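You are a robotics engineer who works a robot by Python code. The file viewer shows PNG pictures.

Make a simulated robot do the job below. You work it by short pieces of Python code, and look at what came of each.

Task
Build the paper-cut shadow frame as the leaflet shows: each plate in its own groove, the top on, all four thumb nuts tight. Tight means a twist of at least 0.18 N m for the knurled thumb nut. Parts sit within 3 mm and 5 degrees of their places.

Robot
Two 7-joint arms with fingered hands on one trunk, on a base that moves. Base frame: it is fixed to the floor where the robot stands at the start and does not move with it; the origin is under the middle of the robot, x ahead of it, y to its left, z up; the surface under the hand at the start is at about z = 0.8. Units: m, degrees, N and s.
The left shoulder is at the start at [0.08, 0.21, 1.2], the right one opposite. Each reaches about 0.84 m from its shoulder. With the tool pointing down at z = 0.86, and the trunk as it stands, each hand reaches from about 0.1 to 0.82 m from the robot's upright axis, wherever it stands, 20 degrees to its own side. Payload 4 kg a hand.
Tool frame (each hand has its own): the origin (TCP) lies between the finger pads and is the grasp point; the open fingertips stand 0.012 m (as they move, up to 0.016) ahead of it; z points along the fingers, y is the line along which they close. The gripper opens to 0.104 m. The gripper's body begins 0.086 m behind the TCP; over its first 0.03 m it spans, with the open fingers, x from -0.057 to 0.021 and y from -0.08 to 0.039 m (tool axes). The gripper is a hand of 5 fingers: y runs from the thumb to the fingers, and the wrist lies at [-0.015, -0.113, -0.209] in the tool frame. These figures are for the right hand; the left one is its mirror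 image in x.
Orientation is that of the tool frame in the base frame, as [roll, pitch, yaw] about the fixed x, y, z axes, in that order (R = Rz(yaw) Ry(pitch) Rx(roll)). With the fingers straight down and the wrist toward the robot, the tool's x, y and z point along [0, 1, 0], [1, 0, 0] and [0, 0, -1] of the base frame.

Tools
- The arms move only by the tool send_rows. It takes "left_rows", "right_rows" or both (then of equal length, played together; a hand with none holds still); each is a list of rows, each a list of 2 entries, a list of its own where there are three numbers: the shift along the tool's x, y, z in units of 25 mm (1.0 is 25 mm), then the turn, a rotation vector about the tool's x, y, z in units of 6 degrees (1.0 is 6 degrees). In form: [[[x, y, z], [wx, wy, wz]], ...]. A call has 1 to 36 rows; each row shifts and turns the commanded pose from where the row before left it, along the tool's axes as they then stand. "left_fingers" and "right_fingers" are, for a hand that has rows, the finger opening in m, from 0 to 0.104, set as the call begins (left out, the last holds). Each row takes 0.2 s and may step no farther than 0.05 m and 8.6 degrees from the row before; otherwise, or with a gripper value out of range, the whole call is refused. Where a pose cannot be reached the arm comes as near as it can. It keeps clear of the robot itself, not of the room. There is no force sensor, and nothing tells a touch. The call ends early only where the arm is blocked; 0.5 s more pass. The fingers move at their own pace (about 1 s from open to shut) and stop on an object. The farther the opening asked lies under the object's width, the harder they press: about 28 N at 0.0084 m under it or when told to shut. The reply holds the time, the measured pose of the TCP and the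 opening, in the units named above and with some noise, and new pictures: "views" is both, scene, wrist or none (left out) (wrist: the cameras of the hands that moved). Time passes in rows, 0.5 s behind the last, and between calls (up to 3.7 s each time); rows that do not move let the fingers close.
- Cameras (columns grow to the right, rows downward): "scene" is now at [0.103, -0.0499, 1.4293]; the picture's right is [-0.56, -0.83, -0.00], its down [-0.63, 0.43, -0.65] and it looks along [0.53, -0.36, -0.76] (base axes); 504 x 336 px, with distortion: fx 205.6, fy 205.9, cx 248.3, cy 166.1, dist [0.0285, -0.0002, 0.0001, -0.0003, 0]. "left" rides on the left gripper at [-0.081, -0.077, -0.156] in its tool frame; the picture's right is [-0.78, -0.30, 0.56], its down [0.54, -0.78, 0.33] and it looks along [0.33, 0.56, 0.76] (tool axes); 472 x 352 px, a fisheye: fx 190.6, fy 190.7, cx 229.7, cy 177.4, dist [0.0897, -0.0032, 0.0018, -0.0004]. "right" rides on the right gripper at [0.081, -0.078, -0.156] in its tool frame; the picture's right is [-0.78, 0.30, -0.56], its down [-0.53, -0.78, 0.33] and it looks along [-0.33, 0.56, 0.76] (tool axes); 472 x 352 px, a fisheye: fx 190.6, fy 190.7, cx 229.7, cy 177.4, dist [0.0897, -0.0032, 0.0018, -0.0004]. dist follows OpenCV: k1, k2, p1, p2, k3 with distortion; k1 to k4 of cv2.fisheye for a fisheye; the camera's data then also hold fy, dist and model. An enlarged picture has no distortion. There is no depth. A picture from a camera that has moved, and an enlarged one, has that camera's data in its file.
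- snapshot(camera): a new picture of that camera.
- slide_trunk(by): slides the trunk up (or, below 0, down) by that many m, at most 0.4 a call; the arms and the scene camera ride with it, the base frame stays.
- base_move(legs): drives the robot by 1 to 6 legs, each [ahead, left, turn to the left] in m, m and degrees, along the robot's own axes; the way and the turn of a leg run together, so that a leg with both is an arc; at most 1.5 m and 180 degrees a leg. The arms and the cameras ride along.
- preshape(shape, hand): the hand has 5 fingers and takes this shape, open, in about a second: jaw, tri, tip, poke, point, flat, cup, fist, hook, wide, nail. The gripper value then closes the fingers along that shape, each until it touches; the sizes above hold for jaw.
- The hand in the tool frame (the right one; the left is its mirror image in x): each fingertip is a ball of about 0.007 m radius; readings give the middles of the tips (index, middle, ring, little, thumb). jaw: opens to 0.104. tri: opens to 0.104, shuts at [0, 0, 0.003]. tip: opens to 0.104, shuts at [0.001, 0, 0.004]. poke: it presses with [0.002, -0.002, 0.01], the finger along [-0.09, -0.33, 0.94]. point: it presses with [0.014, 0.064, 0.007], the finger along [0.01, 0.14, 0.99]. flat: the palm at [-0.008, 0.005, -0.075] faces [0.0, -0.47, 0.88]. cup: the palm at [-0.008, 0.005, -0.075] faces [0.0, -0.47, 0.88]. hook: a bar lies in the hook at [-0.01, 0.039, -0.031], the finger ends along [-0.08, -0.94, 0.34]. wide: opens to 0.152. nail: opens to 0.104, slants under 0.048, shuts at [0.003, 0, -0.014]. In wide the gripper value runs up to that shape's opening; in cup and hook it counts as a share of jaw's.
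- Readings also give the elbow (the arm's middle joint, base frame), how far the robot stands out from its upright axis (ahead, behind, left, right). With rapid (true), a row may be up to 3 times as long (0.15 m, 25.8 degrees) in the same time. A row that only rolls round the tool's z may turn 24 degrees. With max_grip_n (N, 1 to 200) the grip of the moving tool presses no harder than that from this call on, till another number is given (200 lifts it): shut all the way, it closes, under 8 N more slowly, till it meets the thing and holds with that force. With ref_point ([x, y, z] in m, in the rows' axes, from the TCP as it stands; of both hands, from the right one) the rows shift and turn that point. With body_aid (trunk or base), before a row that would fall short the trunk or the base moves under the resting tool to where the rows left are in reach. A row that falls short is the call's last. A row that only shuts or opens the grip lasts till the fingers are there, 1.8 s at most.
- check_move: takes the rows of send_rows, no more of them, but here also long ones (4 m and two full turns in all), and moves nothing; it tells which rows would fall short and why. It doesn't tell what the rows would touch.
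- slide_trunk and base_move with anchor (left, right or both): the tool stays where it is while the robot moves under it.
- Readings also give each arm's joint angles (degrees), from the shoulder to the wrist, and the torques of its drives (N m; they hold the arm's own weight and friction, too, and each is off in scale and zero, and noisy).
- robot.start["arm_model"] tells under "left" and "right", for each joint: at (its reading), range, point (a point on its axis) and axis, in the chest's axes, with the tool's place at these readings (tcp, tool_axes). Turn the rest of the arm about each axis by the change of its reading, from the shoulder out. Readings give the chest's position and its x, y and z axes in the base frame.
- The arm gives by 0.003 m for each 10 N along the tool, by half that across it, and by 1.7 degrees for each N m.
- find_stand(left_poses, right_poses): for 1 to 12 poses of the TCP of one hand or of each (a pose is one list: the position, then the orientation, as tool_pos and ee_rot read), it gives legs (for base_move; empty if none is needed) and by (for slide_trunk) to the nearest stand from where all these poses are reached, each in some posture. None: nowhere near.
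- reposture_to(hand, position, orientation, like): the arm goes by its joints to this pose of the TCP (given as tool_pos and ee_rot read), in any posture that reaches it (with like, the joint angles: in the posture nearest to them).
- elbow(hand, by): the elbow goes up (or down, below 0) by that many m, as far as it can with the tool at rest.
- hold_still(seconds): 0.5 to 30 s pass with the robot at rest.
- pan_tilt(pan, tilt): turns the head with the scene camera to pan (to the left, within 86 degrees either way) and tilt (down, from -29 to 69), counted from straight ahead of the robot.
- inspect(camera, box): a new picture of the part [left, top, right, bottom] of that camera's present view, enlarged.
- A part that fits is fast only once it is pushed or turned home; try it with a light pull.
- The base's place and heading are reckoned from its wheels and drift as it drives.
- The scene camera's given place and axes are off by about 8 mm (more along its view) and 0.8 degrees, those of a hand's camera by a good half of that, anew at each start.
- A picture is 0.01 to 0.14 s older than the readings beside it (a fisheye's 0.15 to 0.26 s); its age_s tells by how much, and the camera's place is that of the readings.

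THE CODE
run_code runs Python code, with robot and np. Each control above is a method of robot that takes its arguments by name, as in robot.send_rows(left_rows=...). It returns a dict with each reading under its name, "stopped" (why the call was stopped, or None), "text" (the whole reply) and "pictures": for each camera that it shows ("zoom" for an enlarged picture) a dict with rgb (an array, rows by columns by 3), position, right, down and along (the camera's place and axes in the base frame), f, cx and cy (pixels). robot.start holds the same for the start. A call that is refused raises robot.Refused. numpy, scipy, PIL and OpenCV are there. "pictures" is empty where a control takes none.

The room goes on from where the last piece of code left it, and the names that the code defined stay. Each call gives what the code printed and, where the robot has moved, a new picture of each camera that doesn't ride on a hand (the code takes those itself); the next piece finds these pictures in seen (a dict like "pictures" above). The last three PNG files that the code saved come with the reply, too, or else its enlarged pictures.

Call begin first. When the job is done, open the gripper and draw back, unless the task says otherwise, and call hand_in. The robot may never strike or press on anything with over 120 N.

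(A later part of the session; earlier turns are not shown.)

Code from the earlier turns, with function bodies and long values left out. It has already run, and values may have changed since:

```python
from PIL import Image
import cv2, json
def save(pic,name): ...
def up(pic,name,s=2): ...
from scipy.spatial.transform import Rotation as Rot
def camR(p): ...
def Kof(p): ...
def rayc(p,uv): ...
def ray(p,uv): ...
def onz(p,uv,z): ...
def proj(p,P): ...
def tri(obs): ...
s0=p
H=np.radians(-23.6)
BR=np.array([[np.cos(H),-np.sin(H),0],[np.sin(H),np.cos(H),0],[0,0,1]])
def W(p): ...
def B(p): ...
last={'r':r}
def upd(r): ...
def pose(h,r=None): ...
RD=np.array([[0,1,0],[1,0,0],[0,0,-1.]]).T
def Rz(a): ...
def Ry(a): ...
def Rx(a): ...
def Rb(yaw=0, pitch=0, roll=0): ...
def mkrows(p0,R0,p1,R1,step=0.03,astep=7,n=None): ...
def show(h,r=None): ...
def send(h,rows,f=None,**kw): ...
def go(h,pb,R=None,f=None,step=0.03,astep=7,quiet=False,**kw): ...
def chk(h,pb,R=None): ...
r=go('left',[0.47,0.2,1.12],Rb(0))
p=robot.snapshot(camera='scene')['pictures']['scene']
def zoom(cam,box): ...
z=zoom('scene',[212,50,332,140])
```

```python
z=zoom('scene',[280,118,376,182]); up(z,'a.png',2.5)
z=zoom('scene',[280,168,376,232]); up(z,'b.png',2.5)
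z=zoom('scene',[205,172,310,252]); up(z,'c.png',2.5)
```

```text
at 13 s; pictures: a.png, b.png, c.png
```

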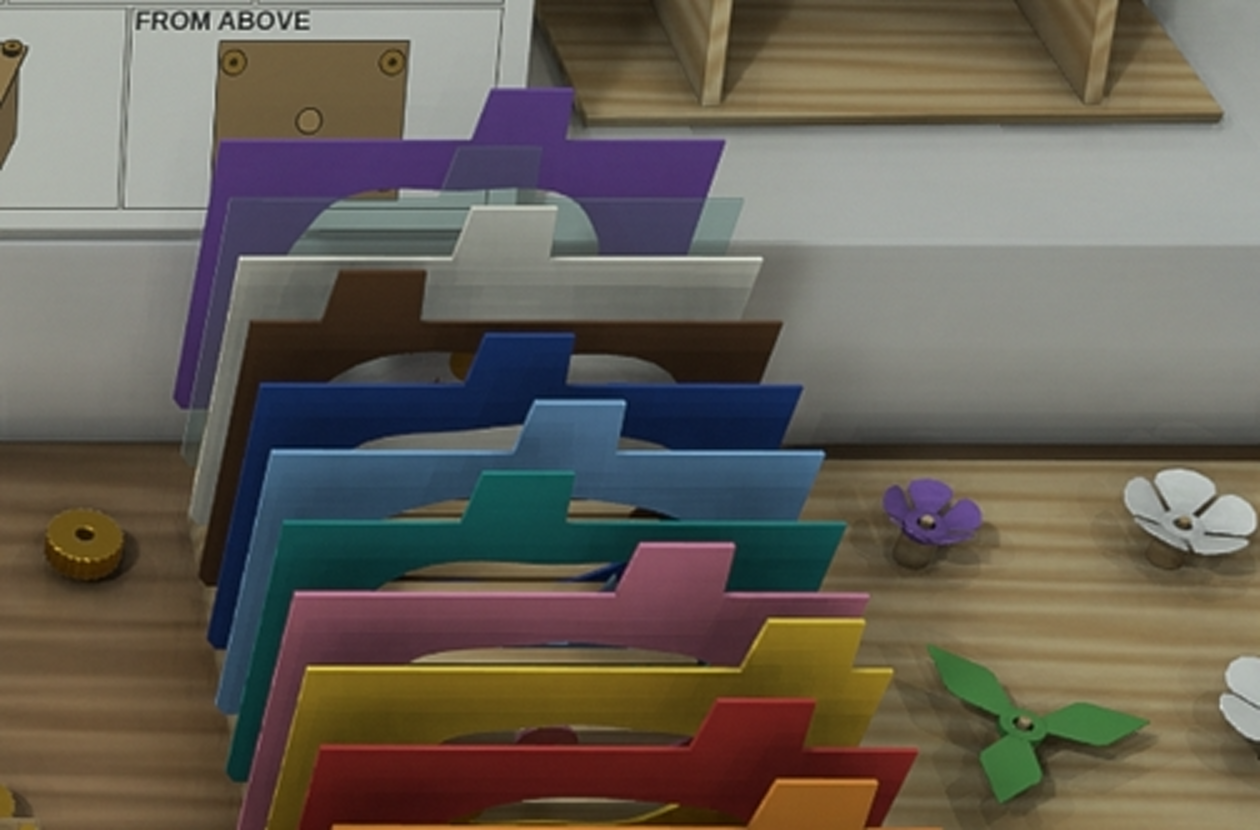

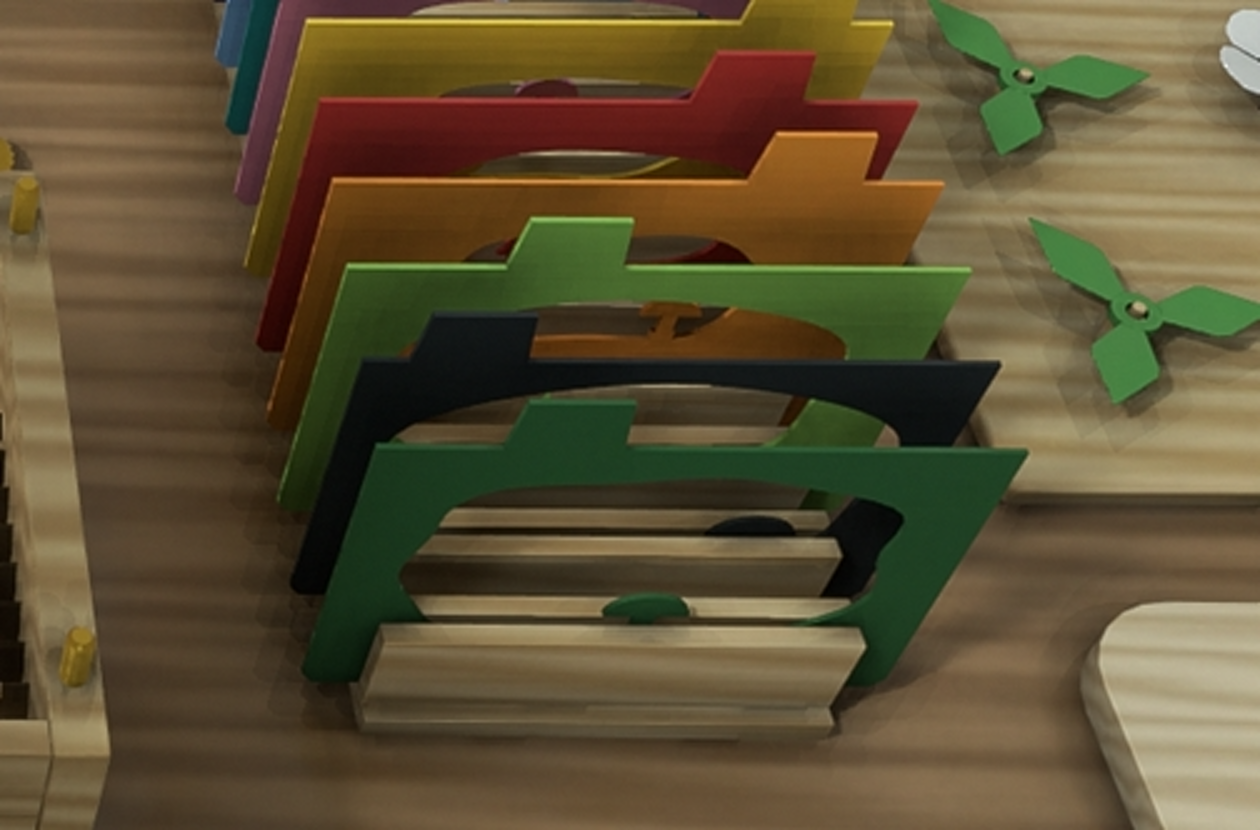

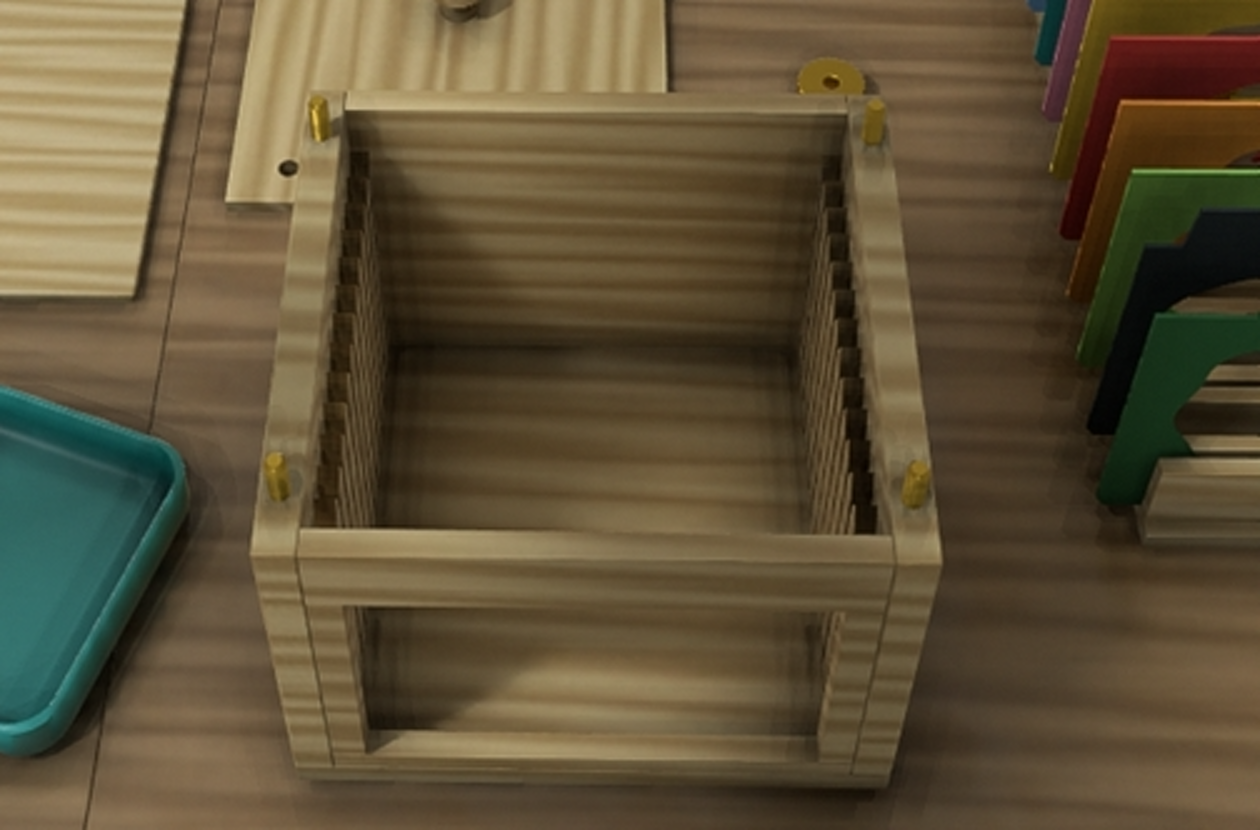

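```python
s1=p
def T3(a,b): 
    X,e=tri([(s0,(np.array(a)+.5)/3-.5),(s1,(np.array(b)+.5)/3-.5)]); return B(X),e
print('leaf TL',T3((686,73),(652,175)))
print('leaf TR',T3((990,57),(977,172)))
print('leaf BL',T3((711,318),(663,407)))
print('stud BL',T3((798,430),(685,546)))
print('stud BR',T3((940,412),(841,547)))
print('stud FL',T3((826,510),(673,648)))
print('stud FR',T3((985,490),(853,651)))
print('box bot FL',T3((812,594),(677,738)))
print('nut',T3((896,369),(856,478)))
print('purple TL',T3((930,273),(890,387)))
print('green TL',T3((1003,475),(926,605)))
print(B(s1['position']))
```

```text
leaf TL (array([ 1.0388, -0.1002,  1.1693]), [array([0.2, 1. ]), array([-0.2, -0.9])])
leaf TR (array([ 1.0522, -0.5194,  1.1639]), [array([ 0., -0.]), array([-0.,  0.])])
leaf BL (array([ 0.9088, -0.1004,  0.9003]), [array([0.1, 0.3]), array([-0.1, -0.3])])
stud BL (array([ 0.606 , -0.1566,  0.9454]), [array([0.1, 0.2]), array([-0.1, -0.3])])
stud BR (array([ 0.5928, -0.3173,  0.9582]), [array([0., 0.]), array([-0., -0.])])
stud FL (array([ 0.4817, -0.1549,  0.9515]), [array([0.2, 0.4]), array([-0.1, -0.5])])
stud FR (array([ 0.4703, -0.3138,  0.963 ]), [array([0., 0.]), array([-0., -0.])])
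box bot FL (array([ 0.4622, -0.1486,  0.8201]), [array([0.8, 1.4]), array([-0.5, -1.7])])
nut (array([ 0.8469, -0.3826,  0.8155]), [array([-0. , -0.1]), array([0. , 0.1])])
purple TL (array([ 0.8659, -0.4108,  0.9635]), [array([0. , 0.2]), array([-0. , -0.2])])
green TL (array([ 0.5949, -0.4305,  0.84  ]), [array([-0.9, -2.1]), array([0.7, 2.5])])
[ 0.1838 -0.221   1.4372]
at 13 s; pictures: none, as the robot has not moved
```

```python
chk('right',[0.82,-0.47,1.14],Rb(0,25))
r=go('right',[0.82,-0.47,1.14],Rb(0,25))
def snap(c): return robot.snapshot(camera=c)['pictures'][c]
w=snap('right'); up(w,'a.png',2.5)
```

```text
every row is in reach
right fingertips at the last pose, as now bent (base frame): [[0.615, -0.775, 1.163], [0.609, -0.791, 1.162], [0.601, -0.806, 1.166], [0.586, -0.816, 1.182], [0.515, -0.738, 1.114]]
right t=16 bench [ 0.8208 -0.4704  1.1384] roll,pitch,yaw [ 0.2 24.6 -0.2] w 0.1037 q [29.5, 79.0, -48.6, 61.7, 37.3, -60.0, 19.9] elb [ 0.388 -0.587  1.129] stop None
at 16 s; pictures: scene, a.png
```

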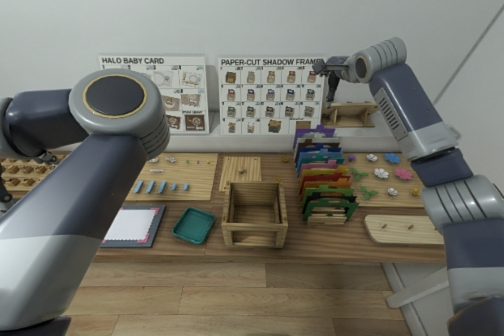

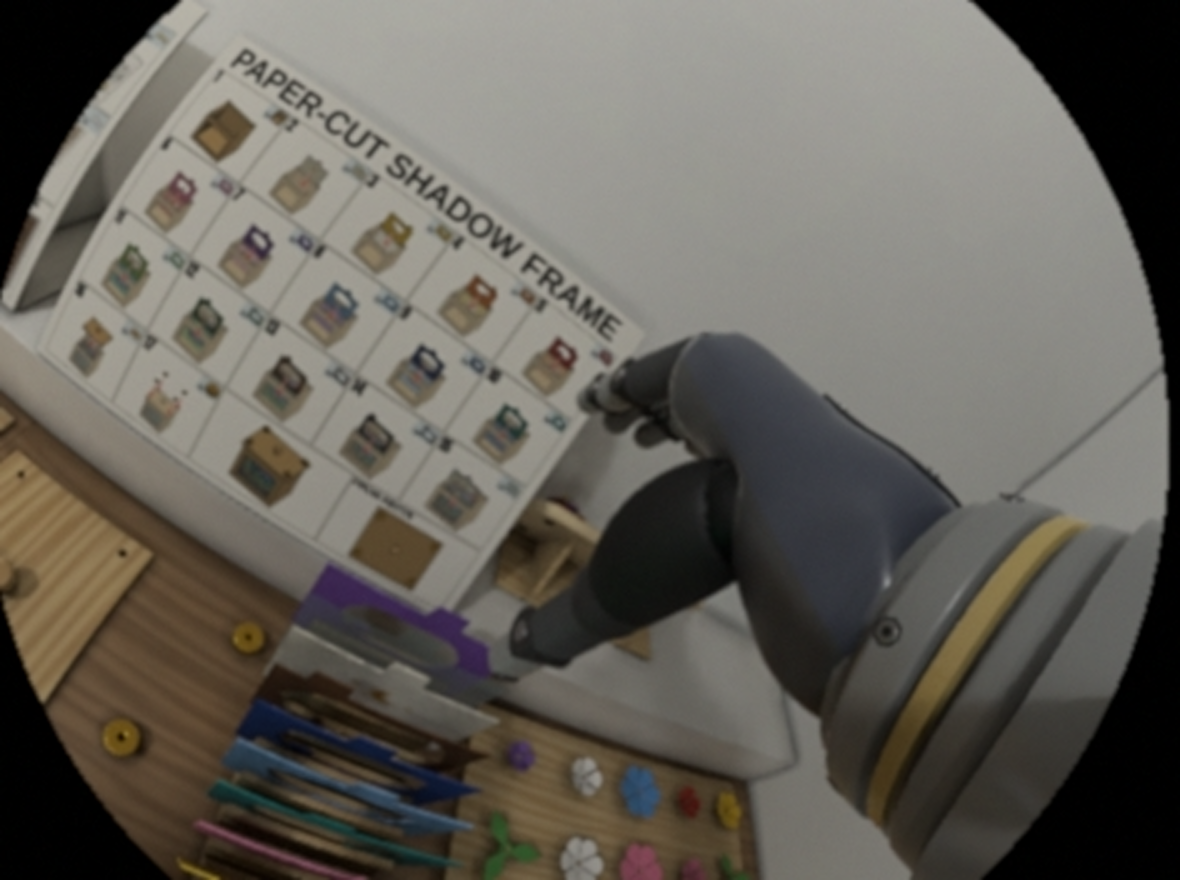

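```python
def warp(pic,P):
    uv=proj(pic,P.reshape(-1,3)).reshape(P.shape[0],P.shape[1],2).astype(np.float32)
    im=cv2.remap(pic['rgb'],uv[...,0],uv[...,1],cv2.INTER_CUBIC)
    h,w_=pic['rgb'].shape[:2]
    m=np.minimum(np.minimum(uv[...,0],w_-1-uv[...,0]),np.minimum(uv[...,1],h-1-uv[...,1]))
    return im,m
def grid(o,ax,ay,nx,ny):
    i,j=np.meshgrid(np.arange(nx),np.arange(ny))
    return np.array(o)+i[...,None]*np.array(ax)+j[...,None]*np.array(ay)
def zat(cam,full,P,s=80):
    u,v=proj(full,P); h,w_=full['rgb'].shape[:2]
    a=s/2; b=s/2 if cam!='scene' else s/3
    u=np.clip(u,a,w_-a); v=np.clip(v,b,h-b)
    return zoom(cam,[u-a,v-b,u+a,v+b])
def mosaic(pics,P):
    best=None
    for p in pics:
        im,m=warp(p,P)
        if best is None: best,bm=im,m
        else:
            k=m>bm; best[k]=im[k]; bm=np.maximum(bm,m)
    return best
TL=W([1.045,-0.098,1.169]);TR=W([1.045,-0.522,1.169]);BL=W([0.909,-0.098,0.895])
zs=[]
for a in [.12,.37,.62,.87]:
    for b in [.25,.55,.85]:
        zs.append(zat('right',w,TL+a*(TR-TL)+b*(BL-TL),70))
print({k:(v if k!='rgb' else v.shape) for k,v in zs[0].items()})
G=grid(TL,(TR-TL)/2000,(BL-TL)/1450,2000,1500)
im=mosaic(zs,G); leaf=im
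Image.fromarray(im[100:820]).save('a.png');Image.fromarray(im[760:]).save('b.png')
```

```text
{'position': array([ 0.4724, -0.6304,  1.2478]), 'right': array([-0.2784, -0.7268,  0.6279]), 'down': array([-0.7342, -0.2605, -0.627 ]), 'along': array([ 0.6192, -0.6356, -0.4611]), 'f': 292.8, 'cx': 627.7, 'cy': 627.7, 'age_s': 0.256, 'rgb': (472, 472, 3)}
at 16 s; pictures: a.png, b.png
```

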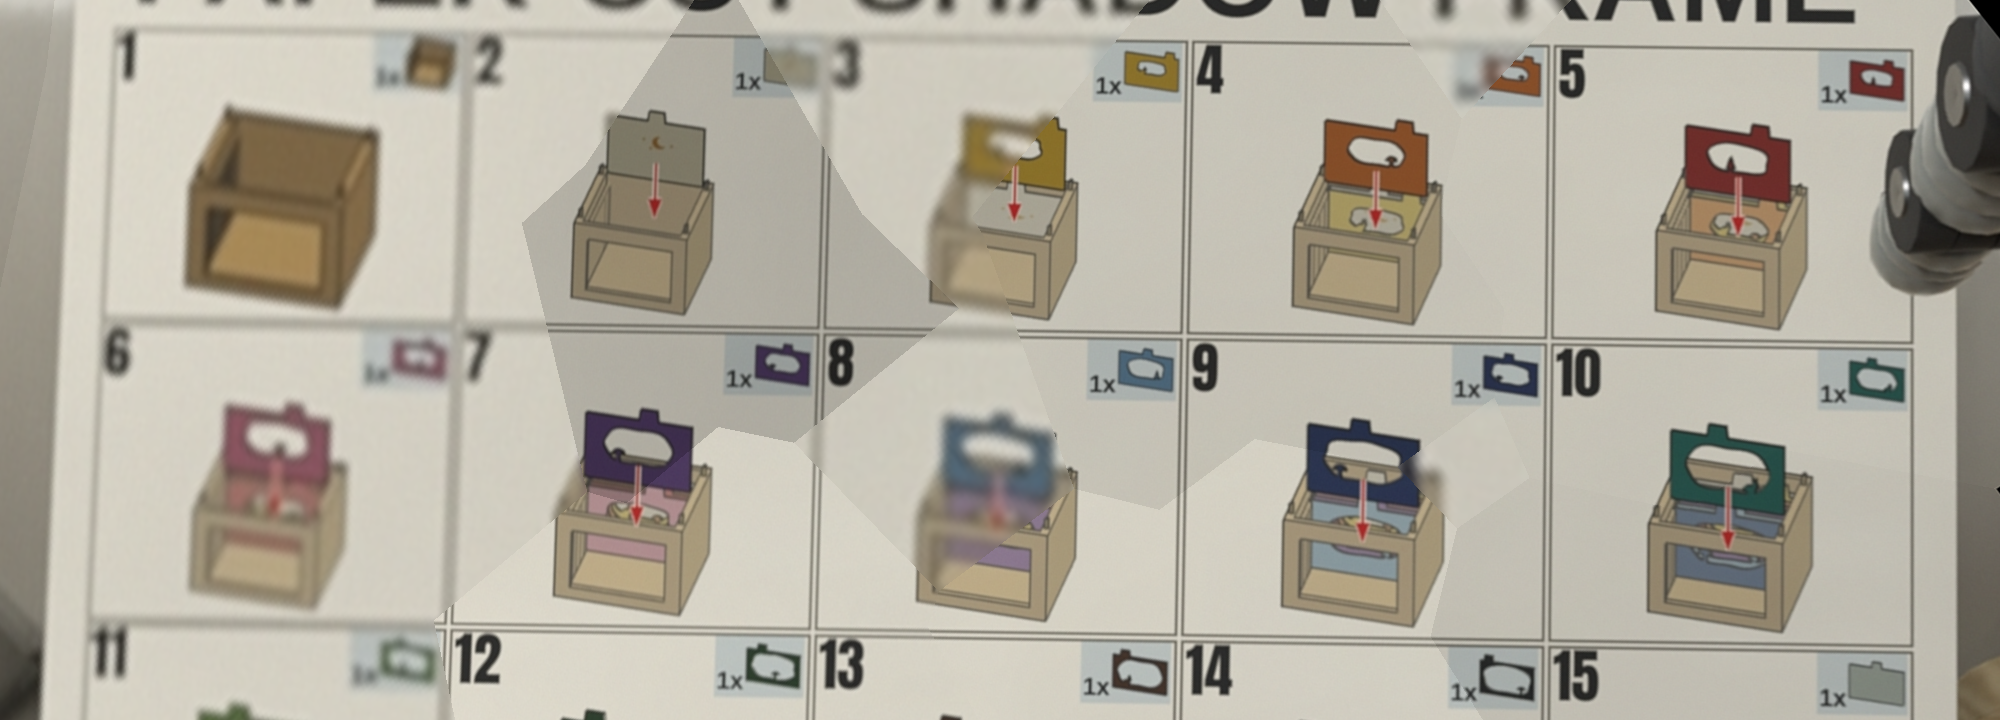

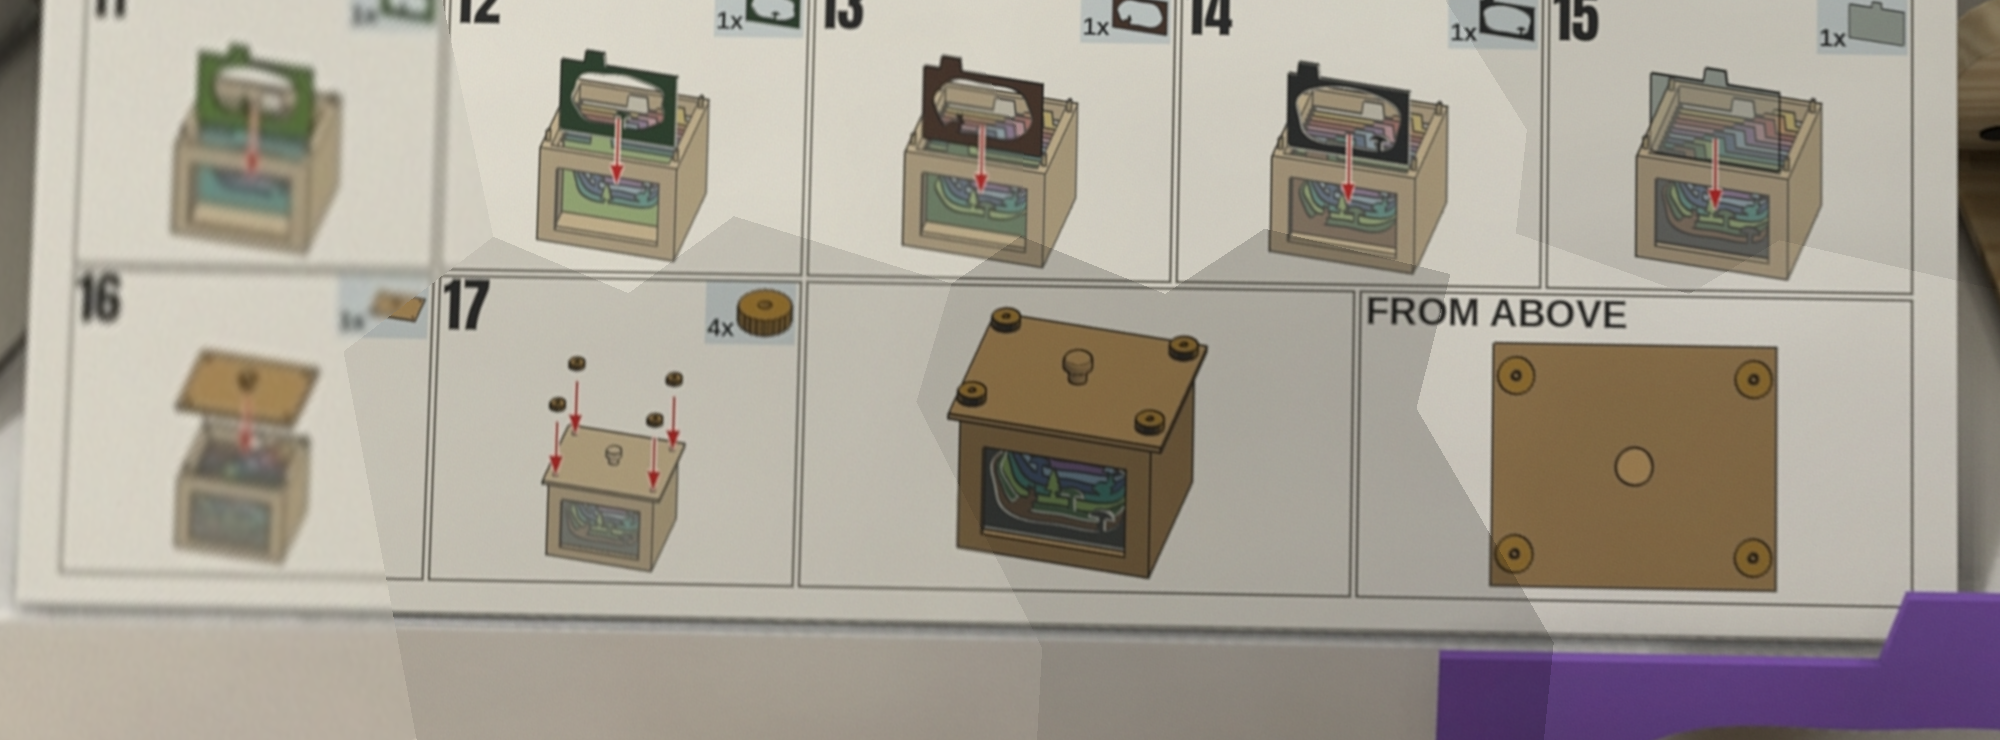

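```python
import time
r=go('right',[0.58,-0.33,1.07],Rb(0,0))
t=time.time();w=snap('right'); print(time.time()-t); up(w,'a.png',2.5)
```

```text
right t=20 bench [ 0.5817 -0.3306  1.0717] roll,pitch,yaw [-0.2  0.3 -0.2] w 0.1037 q [25.9, 72.3, -54.2, 102.7, 41.5, -107.3, 49.6] elb [ 0.388 -0.571  1.096] stop None
1.3814880847930908
at 20 s; pictures: scene, a.png
```

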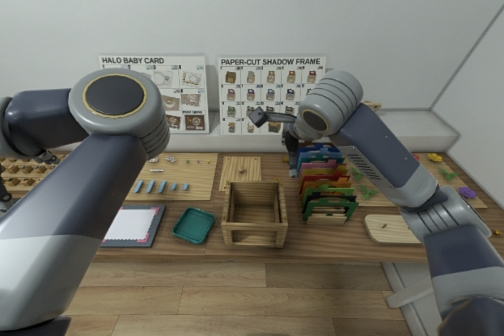

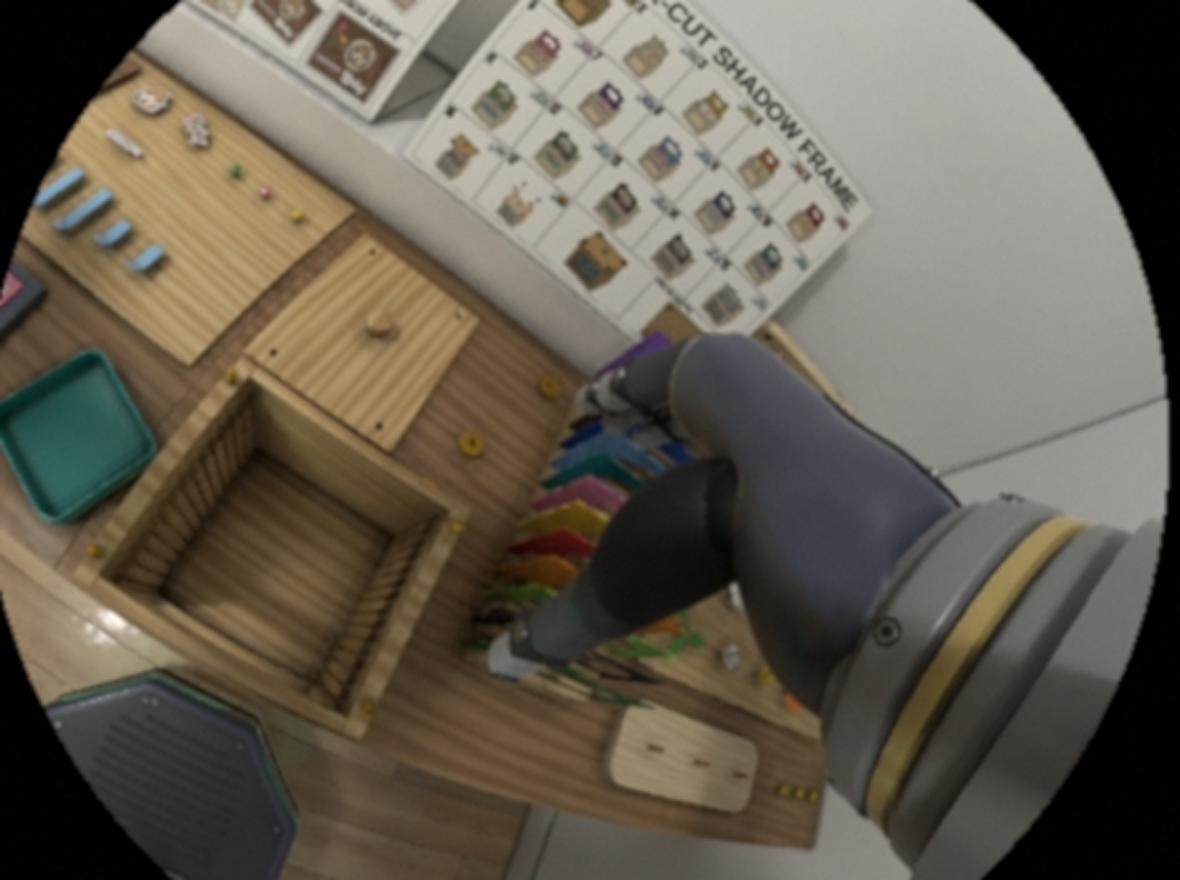

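```python
z1=zoom('right',[25,135,145,255]); up(z1,'a.png',2.5)
z2=zoom('right',[105,185,215,295]); up(z2,'b.png',2.5)
print(z1['f'],z2['f'],z1['along'],w['along'])
```

```text
409.4 634.1 [ 0.3759 -0.5334 -0.7578] [ 0.3759 -0.5334 -0.7578]
at 20 s; pictures: a.png, b.png
```

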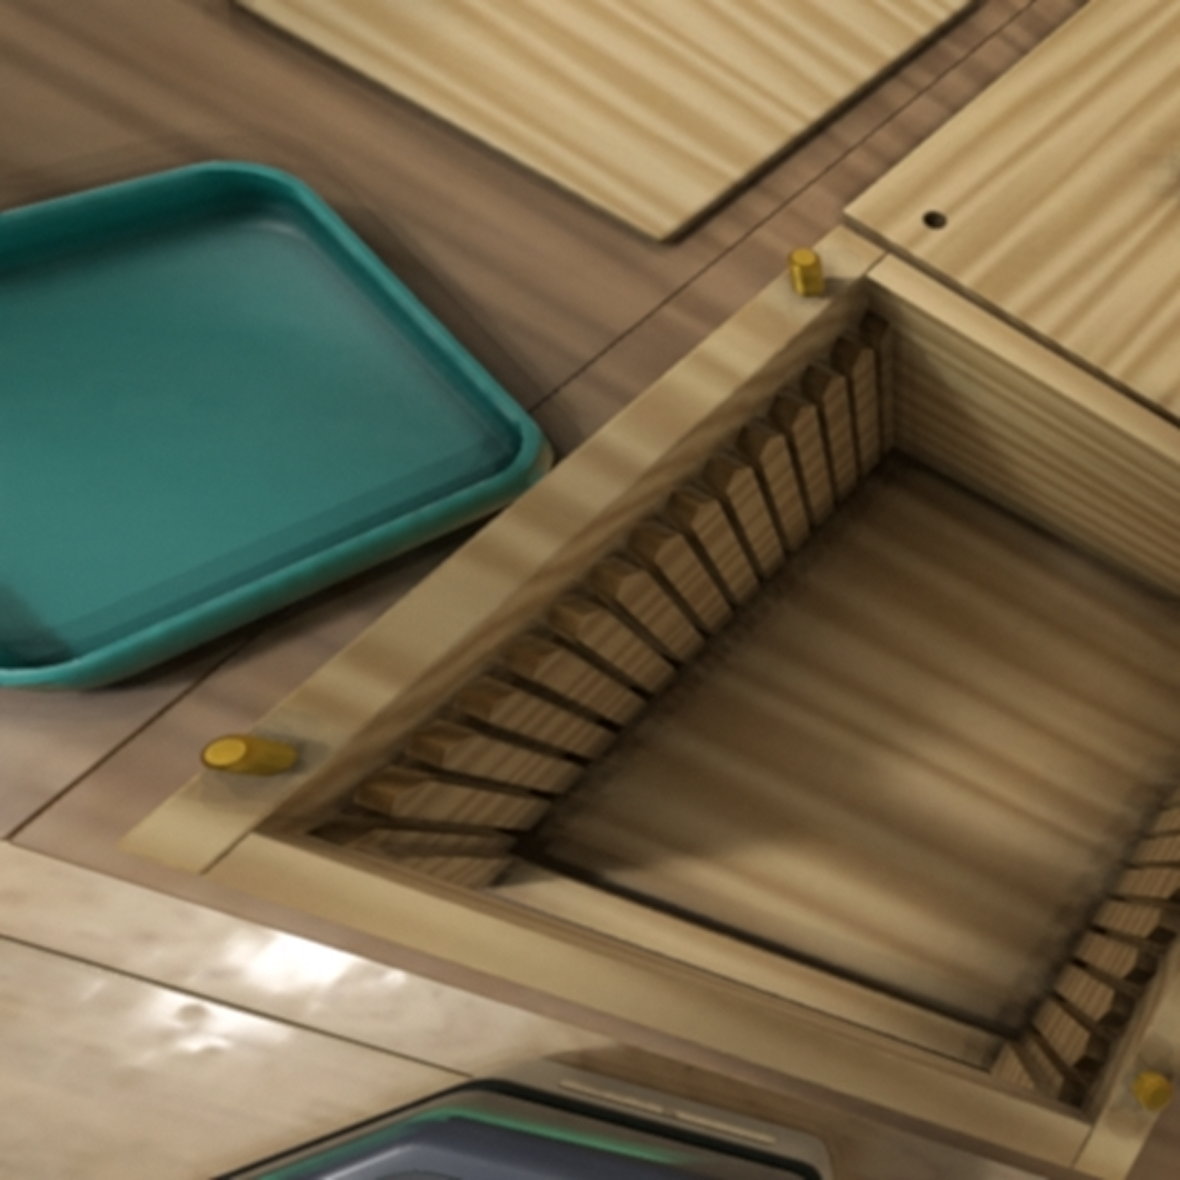

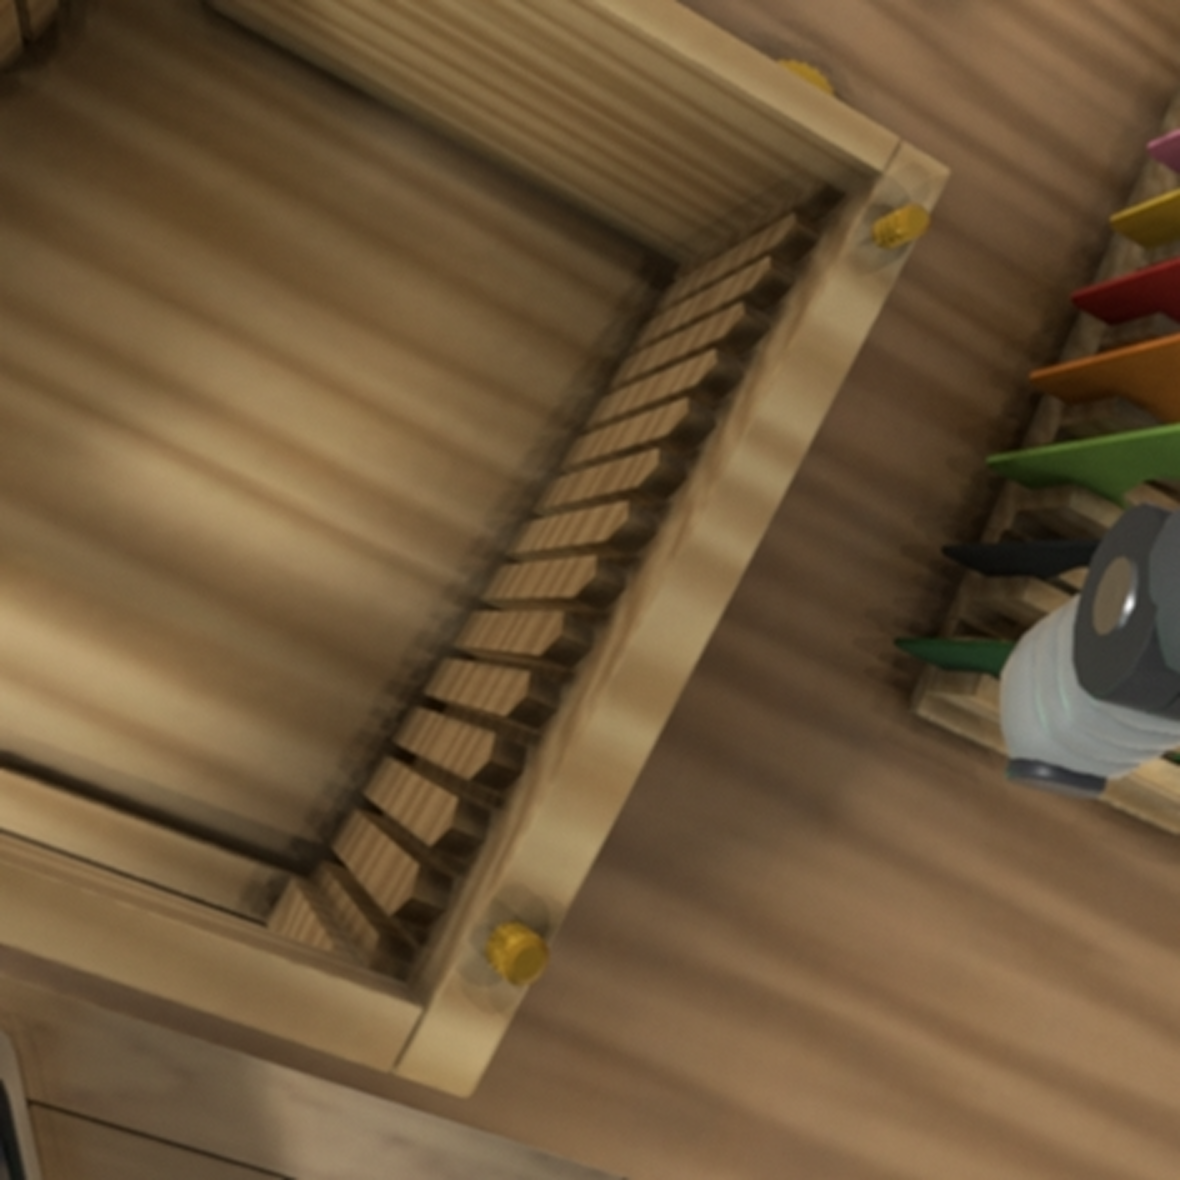

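```python
def px(u,v,s=2.5): return (np.array([u,v])+.5)/s-.5
LM={}
for n,uv,z in [('hBL',(373,251),.806),('hBR',(459,315),.806),('hFL',(274,352),.806),('hFR',(379,426),.806),('n1',(549,386),.81),('n2',(472,442),.81),('sBL',(230,373),.958),('sBR',(460,526),.958),('sFL',(92,551),.958),('sFR',(368,709),.958)]:
    LM[n]=onz(w,px(*uv),z); print(n,B(LM[n]))
views=[]
def capture(cam,names,s=56):
    full=snap(cam); d={'full':full,'cam':cam,'r':last['r'],'z':{}}
    h,w_=full['rgb'].shape[:2]
    for n in names:
        u,v=proj(full,LM[n])
        if not(15<u<w_-15 and 15<v<h-15): continue
        if cam!='scene' and np.hypot(u-230,v-177)>205: continue
        try: d['z'][n]=zat(cam,full,LM[n],s)
        except robot.Refused as e: print(n,e)
    views.append(d); return d
def top(pic,P,half=0.015,n=200):
    res=2*half/n
    G=grid(np.array(P)+W([half-res/2,half-res/2,0]),W([0,-res,0]),W([-res,0,0]),n,n)
    return warp(pic,G)[0],G
def sheet(ims,nc,name,labels=None):
    h,w_=ims[0].shape[:2]; nr=(len(ims)+nc-1)//nc
    S=np.zeros((nr*h,nc*w_,3),np.uint8)
    for i,im in enumerate(ims):
        im=np.ascontiguousarray(im.copy())
        if labels: cv2.putText(im,str(labels[i]),(2,12),cv2.FONT_HERSHEY_SIMPLEX,.45,(255,255,255),1)
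        S[i//nc*h:i//nc*h+h,i%nc*w_:i%nc*w_+w_]=im
    Image.fromarray(S).save(name)
d=capture('right',LM)
sheet([top(d['z'][n],LM[n],n=300)[0] for n in d['z']],5,'a.png',list(d['z']))
for pb,R in [([0.56,-0.22,1.05],Rb(50)),([0.70,-0.28,1.02],Rb(10)),([0.52,-0.30,1.07],Rb(-25,10)),([0.6,-0.18,1.06],Rb(90))]: chk('right',pb,R)
```

```text
hBL [ 0.8752 -0.1248  0.806 ]
hBR [ 0.8712 -0.2462  0.806 ]
hFL [ 0.7059 -0.1225  0.806 ]
hFR [ 0.7021 -0.243   0.806 ]
n1 [ 0.8598 -0.3782  0.81  ]
n2 [ 0.7403 -0.3287  0.81  ]
sBL [ 0.6068 -0.1567  0.958 ]
sBR [ 0.6026 -0.3177  0.958 ]
sFL [ 0.489  -0.1549  0.958 ]
sFR [ 0.4866 -0.3131  0.958 ]
every row is in reach
right fingertips at the last pose, as now bent (base frame): [[0.473, -0.393, 1.046], [0.481, -0.408, 1.045], [0.489, -0.423, 1.049], [0.494, -0.437, 1.068], [0.371, -0.45, 1.046]]
every row is in reach
right fingertips at the last pose, as now bent (base frame): [[0.586, -0.543, 1.016], [0.583, -0.559, 1.015], [0.579, -0.576, 1.019], [0.574, -0.59, 1.038], [0.471, -0.521, 1.017]]
every row is in reach
right fingertips at the last pose, as now bent (base frame): [[0.398, -0.521, 1.076], [0.386, -0.533, 1.075], [0.373, -0.543, 1.079], [0.358, -0.549, 1.097], [0.317, -0.438, 1.056]]
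every row is in reach
right fingertips at the last pose, as now bent (base frame): [[0.494, -0.348, 1.055], [0.51, -0.354, 1.054], [0.526, -0.361, 1.058], [0.539, -0.368, 1.077], [0.453, -0.458, 1.056]]
at 20 s; pictures: scene, a.png
```

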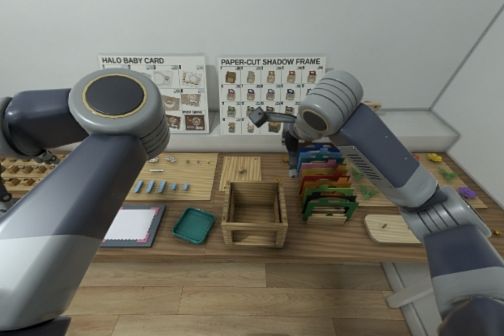

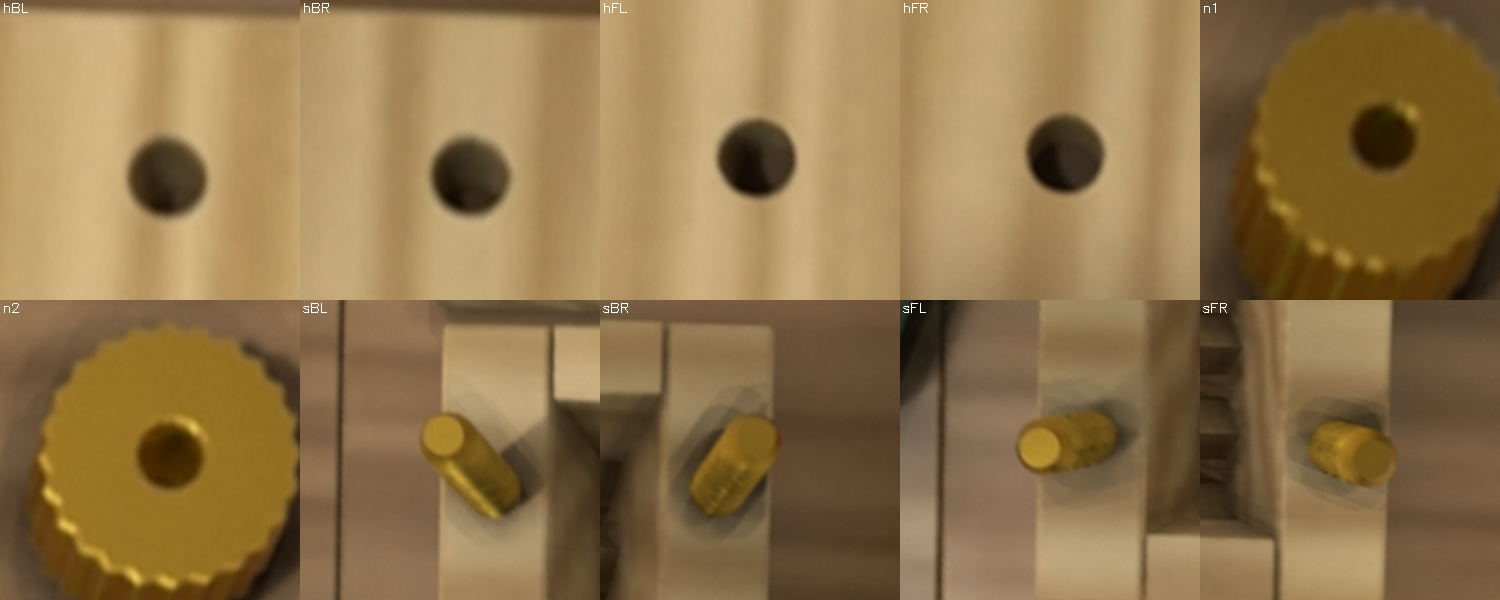

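```python
for n in ['sBL','sBR','sFL','sFR']: LM[n]=onz(w,proj(w,LM[n]),0.945)
d=capture('scene',LM,60)
for pb,R in [([0.70,-0.28,1.02],Rb(10)),([0.56,-0.22,1.05],Rb(50)),([0.6,-0.20,1.06],Rb(85))]:
    go('right',pb,R); upd(robot.hold_still(seconds=0.5)); capture('right',LM)
ims=[];lab=[]
for i,d in enumerate(views):
    for n in LM:
        ims.append(top(d['z'][n],LM[n],half=0.02,n=160)[0] if n in d['z'] else np.zeros((160,160,3),np.uint8)); lab.append(f'{i}{n}')
sheet(ims,10,'a.png',lab)
```

```text
right t=21 bench [ 0.6968 -0.2782  1.0176] roll,pitch,yaw [ 0.1 -0.   9.9] w 0.1037 q [15.6, 72.6, -57.9, 72.7, 40.7, -82.3, 33.2] elb [ 0.412 -0.522  1.101] stop None
right t=24 bench [ 0.5615 -0.2211  1.0504] roll,pitch,yaw [-0.3 -0.  50.4] w 0.1037 q [20.4, 70.0, -55.6, 94.9, 62.0, -87.4, 9.3] elb [ 0.399 -0.545  1.084] stop None
right t=26 bench [ 0.6017 -0.2003  1.0592] roll,pitch,yaw [ 0.1  0.4 85.1] w 0.1037 q [11.3, 76.0, -49.5, 67.0, 82.0, -89.7, -36.8] elb [ 0.42  -0.501  1.115] stop None
at 27 s; pictures: scene, a.png
```

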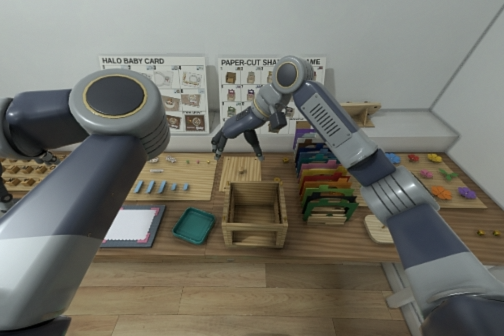

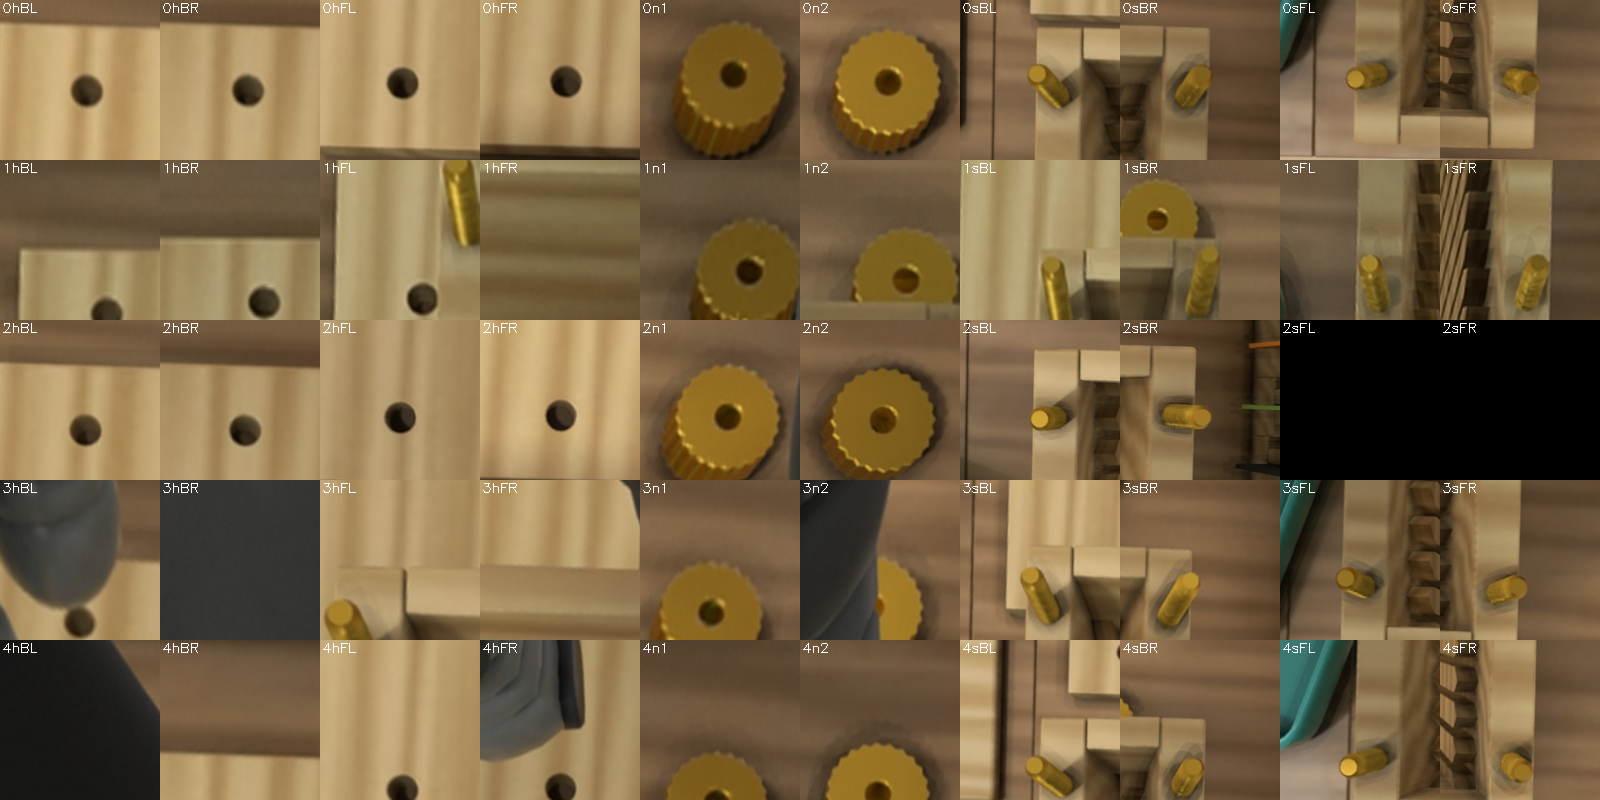

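```python
from scipy.optimize import least_squares
from scipy.ndimage import map_coordinates, gaussian_filter
def circ(pic,P,rad,search=0.0012,pol=0,rr=0.15):
    # refine centre of a horizontal circle near P ; returns 3D pt on plane z=P[2], radius, score, image
    half=rad*1.4+search+0.001; n=160; res=2*half/n
    im,G=top(pic,P,half,n); g=gaussian_filter(im.astype(float),(1.2,1.2,0))
    gy,gx=np.gradient(g,axis=(0,1))
    a=np.linspace(0,2*np.pi,72,endpoint=False); ca,sa=np.cos(a),np.sin(a)
    def sc(cx,cy,r):
        X=cx[...,None]+r*ca;Y=cy[...,None]+r*sa
        v=np.stack([map_coordinates(gx[...,k],[Y,X],order=1)*ca+map_coordinates(gy[...,k],[Y,X],order=1)*sa for k in range(3)],-1)
        if pol: v=np.maximum(pol*v.mean(-1),0)
        else: v=np.linalg.norm(v,axis=-1)
        return np.sqrt(v).mean(-1)
    c=np.array([n/2-.5,n/2-.5]); r0=rad/res; S=search/res
    for it,(s,rs) in enumerate([(S,rr),(S/6,rr/4),(S/30,rr/16)]):
        X,Y=np.meshgrid(c[0]+np.linspace(-s,s,15),c[1]+np.linspace(-s,s,15)); best=(-1,)
        for r_ in r0*(1+np.linspace(-rs,rs,5)):
            v=sc(X,Y,r_); k=np.unravel_index(v.argmax(),v.shape)
            if v[k]>best[0]: best=(v[k],X[k],Y[k],r_)
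        c=np.array(best[1:3]); r0=best[3]
    Q=G[0,0]+c[0]*(G[0,1]-G[0,0])+c[1]*(G[1,0]-G[0,0])
    im=im.copy(); cv2.circle(im,tuple(np.round(c*16).astype(int)),int(r0*16),(255,0,0),1,cv2.LINE_AA,4)
    return Q,r0*res,best[0],im
names=list(LM)
picks={0:[(87,91),(248,90),(402,83),(566,81),(733,74),(887,81),(1037,73),(1198,76),(1355,78),(1527,83)],
1:[(107,312),(264,301),(422,298),None,(749,271),(906,279),(1051,265),(1209,255),(1371,263),(1537,262)],
2:[(85,430),(245,430),(400,417),(561,415),(728,417),(883,419),(1040,419),(1202,418),None,None],
3:[(80,622),None,None,None,(711,611),None,(1030,576),(1190,581),(1346,578),(1518,587)],
4:[None,None,(402,790),(561,789),None,None,(1035,765),(1193,767),(1349,767),(1520,770)]}
RAD={'h':(0.004,1),'n':(0.0033,1),'s':(0.002,0)}
obs=[];ims=[];lab=[]
for i,pk in picks.items():
    for j,q in enumerate(pk):
        if q is None: continue
        n=names[j]; x=q[0]-160*j;y=q[1]-160*i
        P=LM[n]+W([(79.5-y)*0.00025,(79.5-x)*0.00025,0])
        pic=views[i]['z'][n]
        Q,rad,s,im=circ(pic,P,RAD[n[0]][0],0.0006,RAD[n[0]][1]); ims.append(im); lab.append(f'{i}{n} {rad*1000:.2f}')
        obs.append((i,n,proj(pic,Q)))
sheet(ims,10,'a.png',lab)
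def fixpic(pic,x):
    R=camR(pic); R2=R@Rot.from_rotvec(x[3:6]).as_matrix()
    q=dict(pic); q['position']=np.array(pic['position'])+R@x[:3]; q['right'],q['down'],q['along']=R2.T
    return q
def BA(obs,views,names,prior=True):
    cams=sorted(set(views[i]['cam'] for i,_,_ in obs)); vi=sorted(set(i for i,_,_ in obs))
    nC=len(cams)*6; nL=len(names)*3
    def res(x,detail=False):
        out=[];det=[]
        for i,n,uv in obs:
            c=cams.index(views[i]['cam']); k=vi.index(i)
            pic=fixpic(views[i]['z'][n],x[c*6:c*6+6]+x[nC+nL+6*k:nC+nL+6*k+6])
            P=x[nC+3*names.index(n):][:3]
            d=ray(pic,uv)[0]; e=(P-pic['position']); L=np.linalg.norm(e); e=np.cross(e/L,d)
            out+=list(e/0.0004); det.append((i,n,round(np.linalg.norm(e)*L*1000,2)))
        for c in range(len(cams)): out+=list(x[c*6:c*6+3]/0.006)+list(x[c*6+3:c*6+6]/0.012)
        for k in range(len(vi)):
            y=x[nC+nL+6*k:][:6]; out+=list(y[:3]/0.0003)+list(y[3:]/0.0012)
        return det if detail else np.array(out)
    x0=np.r_[np.zeros(nC),np.concatenate([LM[n] for n in names]),np.zeros(6*len(vi))]
    s=least_squares(res,x0,x_scale=0.001,loss='soft_l1',f_scale=2)
    x=s.x; cov=np.linalg.inv(s.jac.T@s.jac); sd=np.sqrt(np.diag(cov))
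    cal={c:x[k*6:k*6+6] for k,c in enumerate(cams)}
    for k,c in enumerate(cams): print(c,cal[c][:3]*1000,np.degrees(cal[c][3:]),'sd',sd[k*6:k*6+3]*1000,np.degrees(sd[k*6+3:k*6+6]))
    L={n:x[nC+3*k:][:3] for k,n in enumerate(names)}
    for k,n in enumerate(names): print(n,B(L[n]),sd[nC+3*k:][:3]*1000)
    for k,i in enumerate(vi): y=x[nC+nL+6*k:][:6]; print('view',i,y[:3]*1000,np.degrees(y[3:]))
    print('cost',s.cost,[d for d in res(x,True) if d[2]>0.25])
    return cal,L
cal,L=BA(obs,views,names)
```

```text
right [ 2.4131  3.2185 -1.3392] [-0.7626  0.0578 -0.5674] sd [2.6767 1.6264 3.5857] [0.1281 0.1007 0.1687]
scene [ 8.0304 -5.3479  7.8913] [-0.2115 -0.3013  0.5807] sd [1.457  3.4364 3.6052] [0.1209 0.1673 0.1985]
hBL [ 0.8586 -0.1357  0.8076] [2.1171 1.3337 5.4464]
hBR [ 0.8549 -0.2556  0.8085] [1.8495 1.3839 5.4226]
hFL [ 0.6948 -0.1317  0.8079] [1.0473 0.972  5.138 ]
hFR [ 0.6918 -0.2515  0.808 ] [0.8682 0.7819 5.1425]
n1 [ 0.8459 -0.386   0.8157] [1.5    1.5596 5.2269]
n2 [ 0.7278 -0.3364  0.8153] [0.9508 0.9607 5.1189]
sBL [ 0.6027 -0.1611  0.9549] [0.64   0.6581 4.8399]
sBR [ 0.5988 -0.3245  0.9552] [0.4912 0.5001 4.8369]
sFL [ 0.4831 -0.1582  0.9549] [0.6728 0.6458 4.8533]
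sFR [ 0.479  -0.3218  0.9547] [0.4778 0.5216 4.8473]
view 0 [-0.4295  0.1499  0.2545] [-0.0109 -0.029   0.0694]
view 1 [ 0.0167 -0.0122  0.0165] [-0.0021 -0.0029  0.0054]
view 2 [0.0015 0.0306 0.2338] [-0.0331  0.0126  0.    ]
view 3 [ 0.0345  0.1021 -0.0924] [ 0.0214  0.0226 -0.0906]
view 4 [ 0.377  -0.3008 -0.4582] [ 0.0153 -0.0058  0.0084]
cost 16.904522640858822 []
at 27 s; pictures: a.png
```

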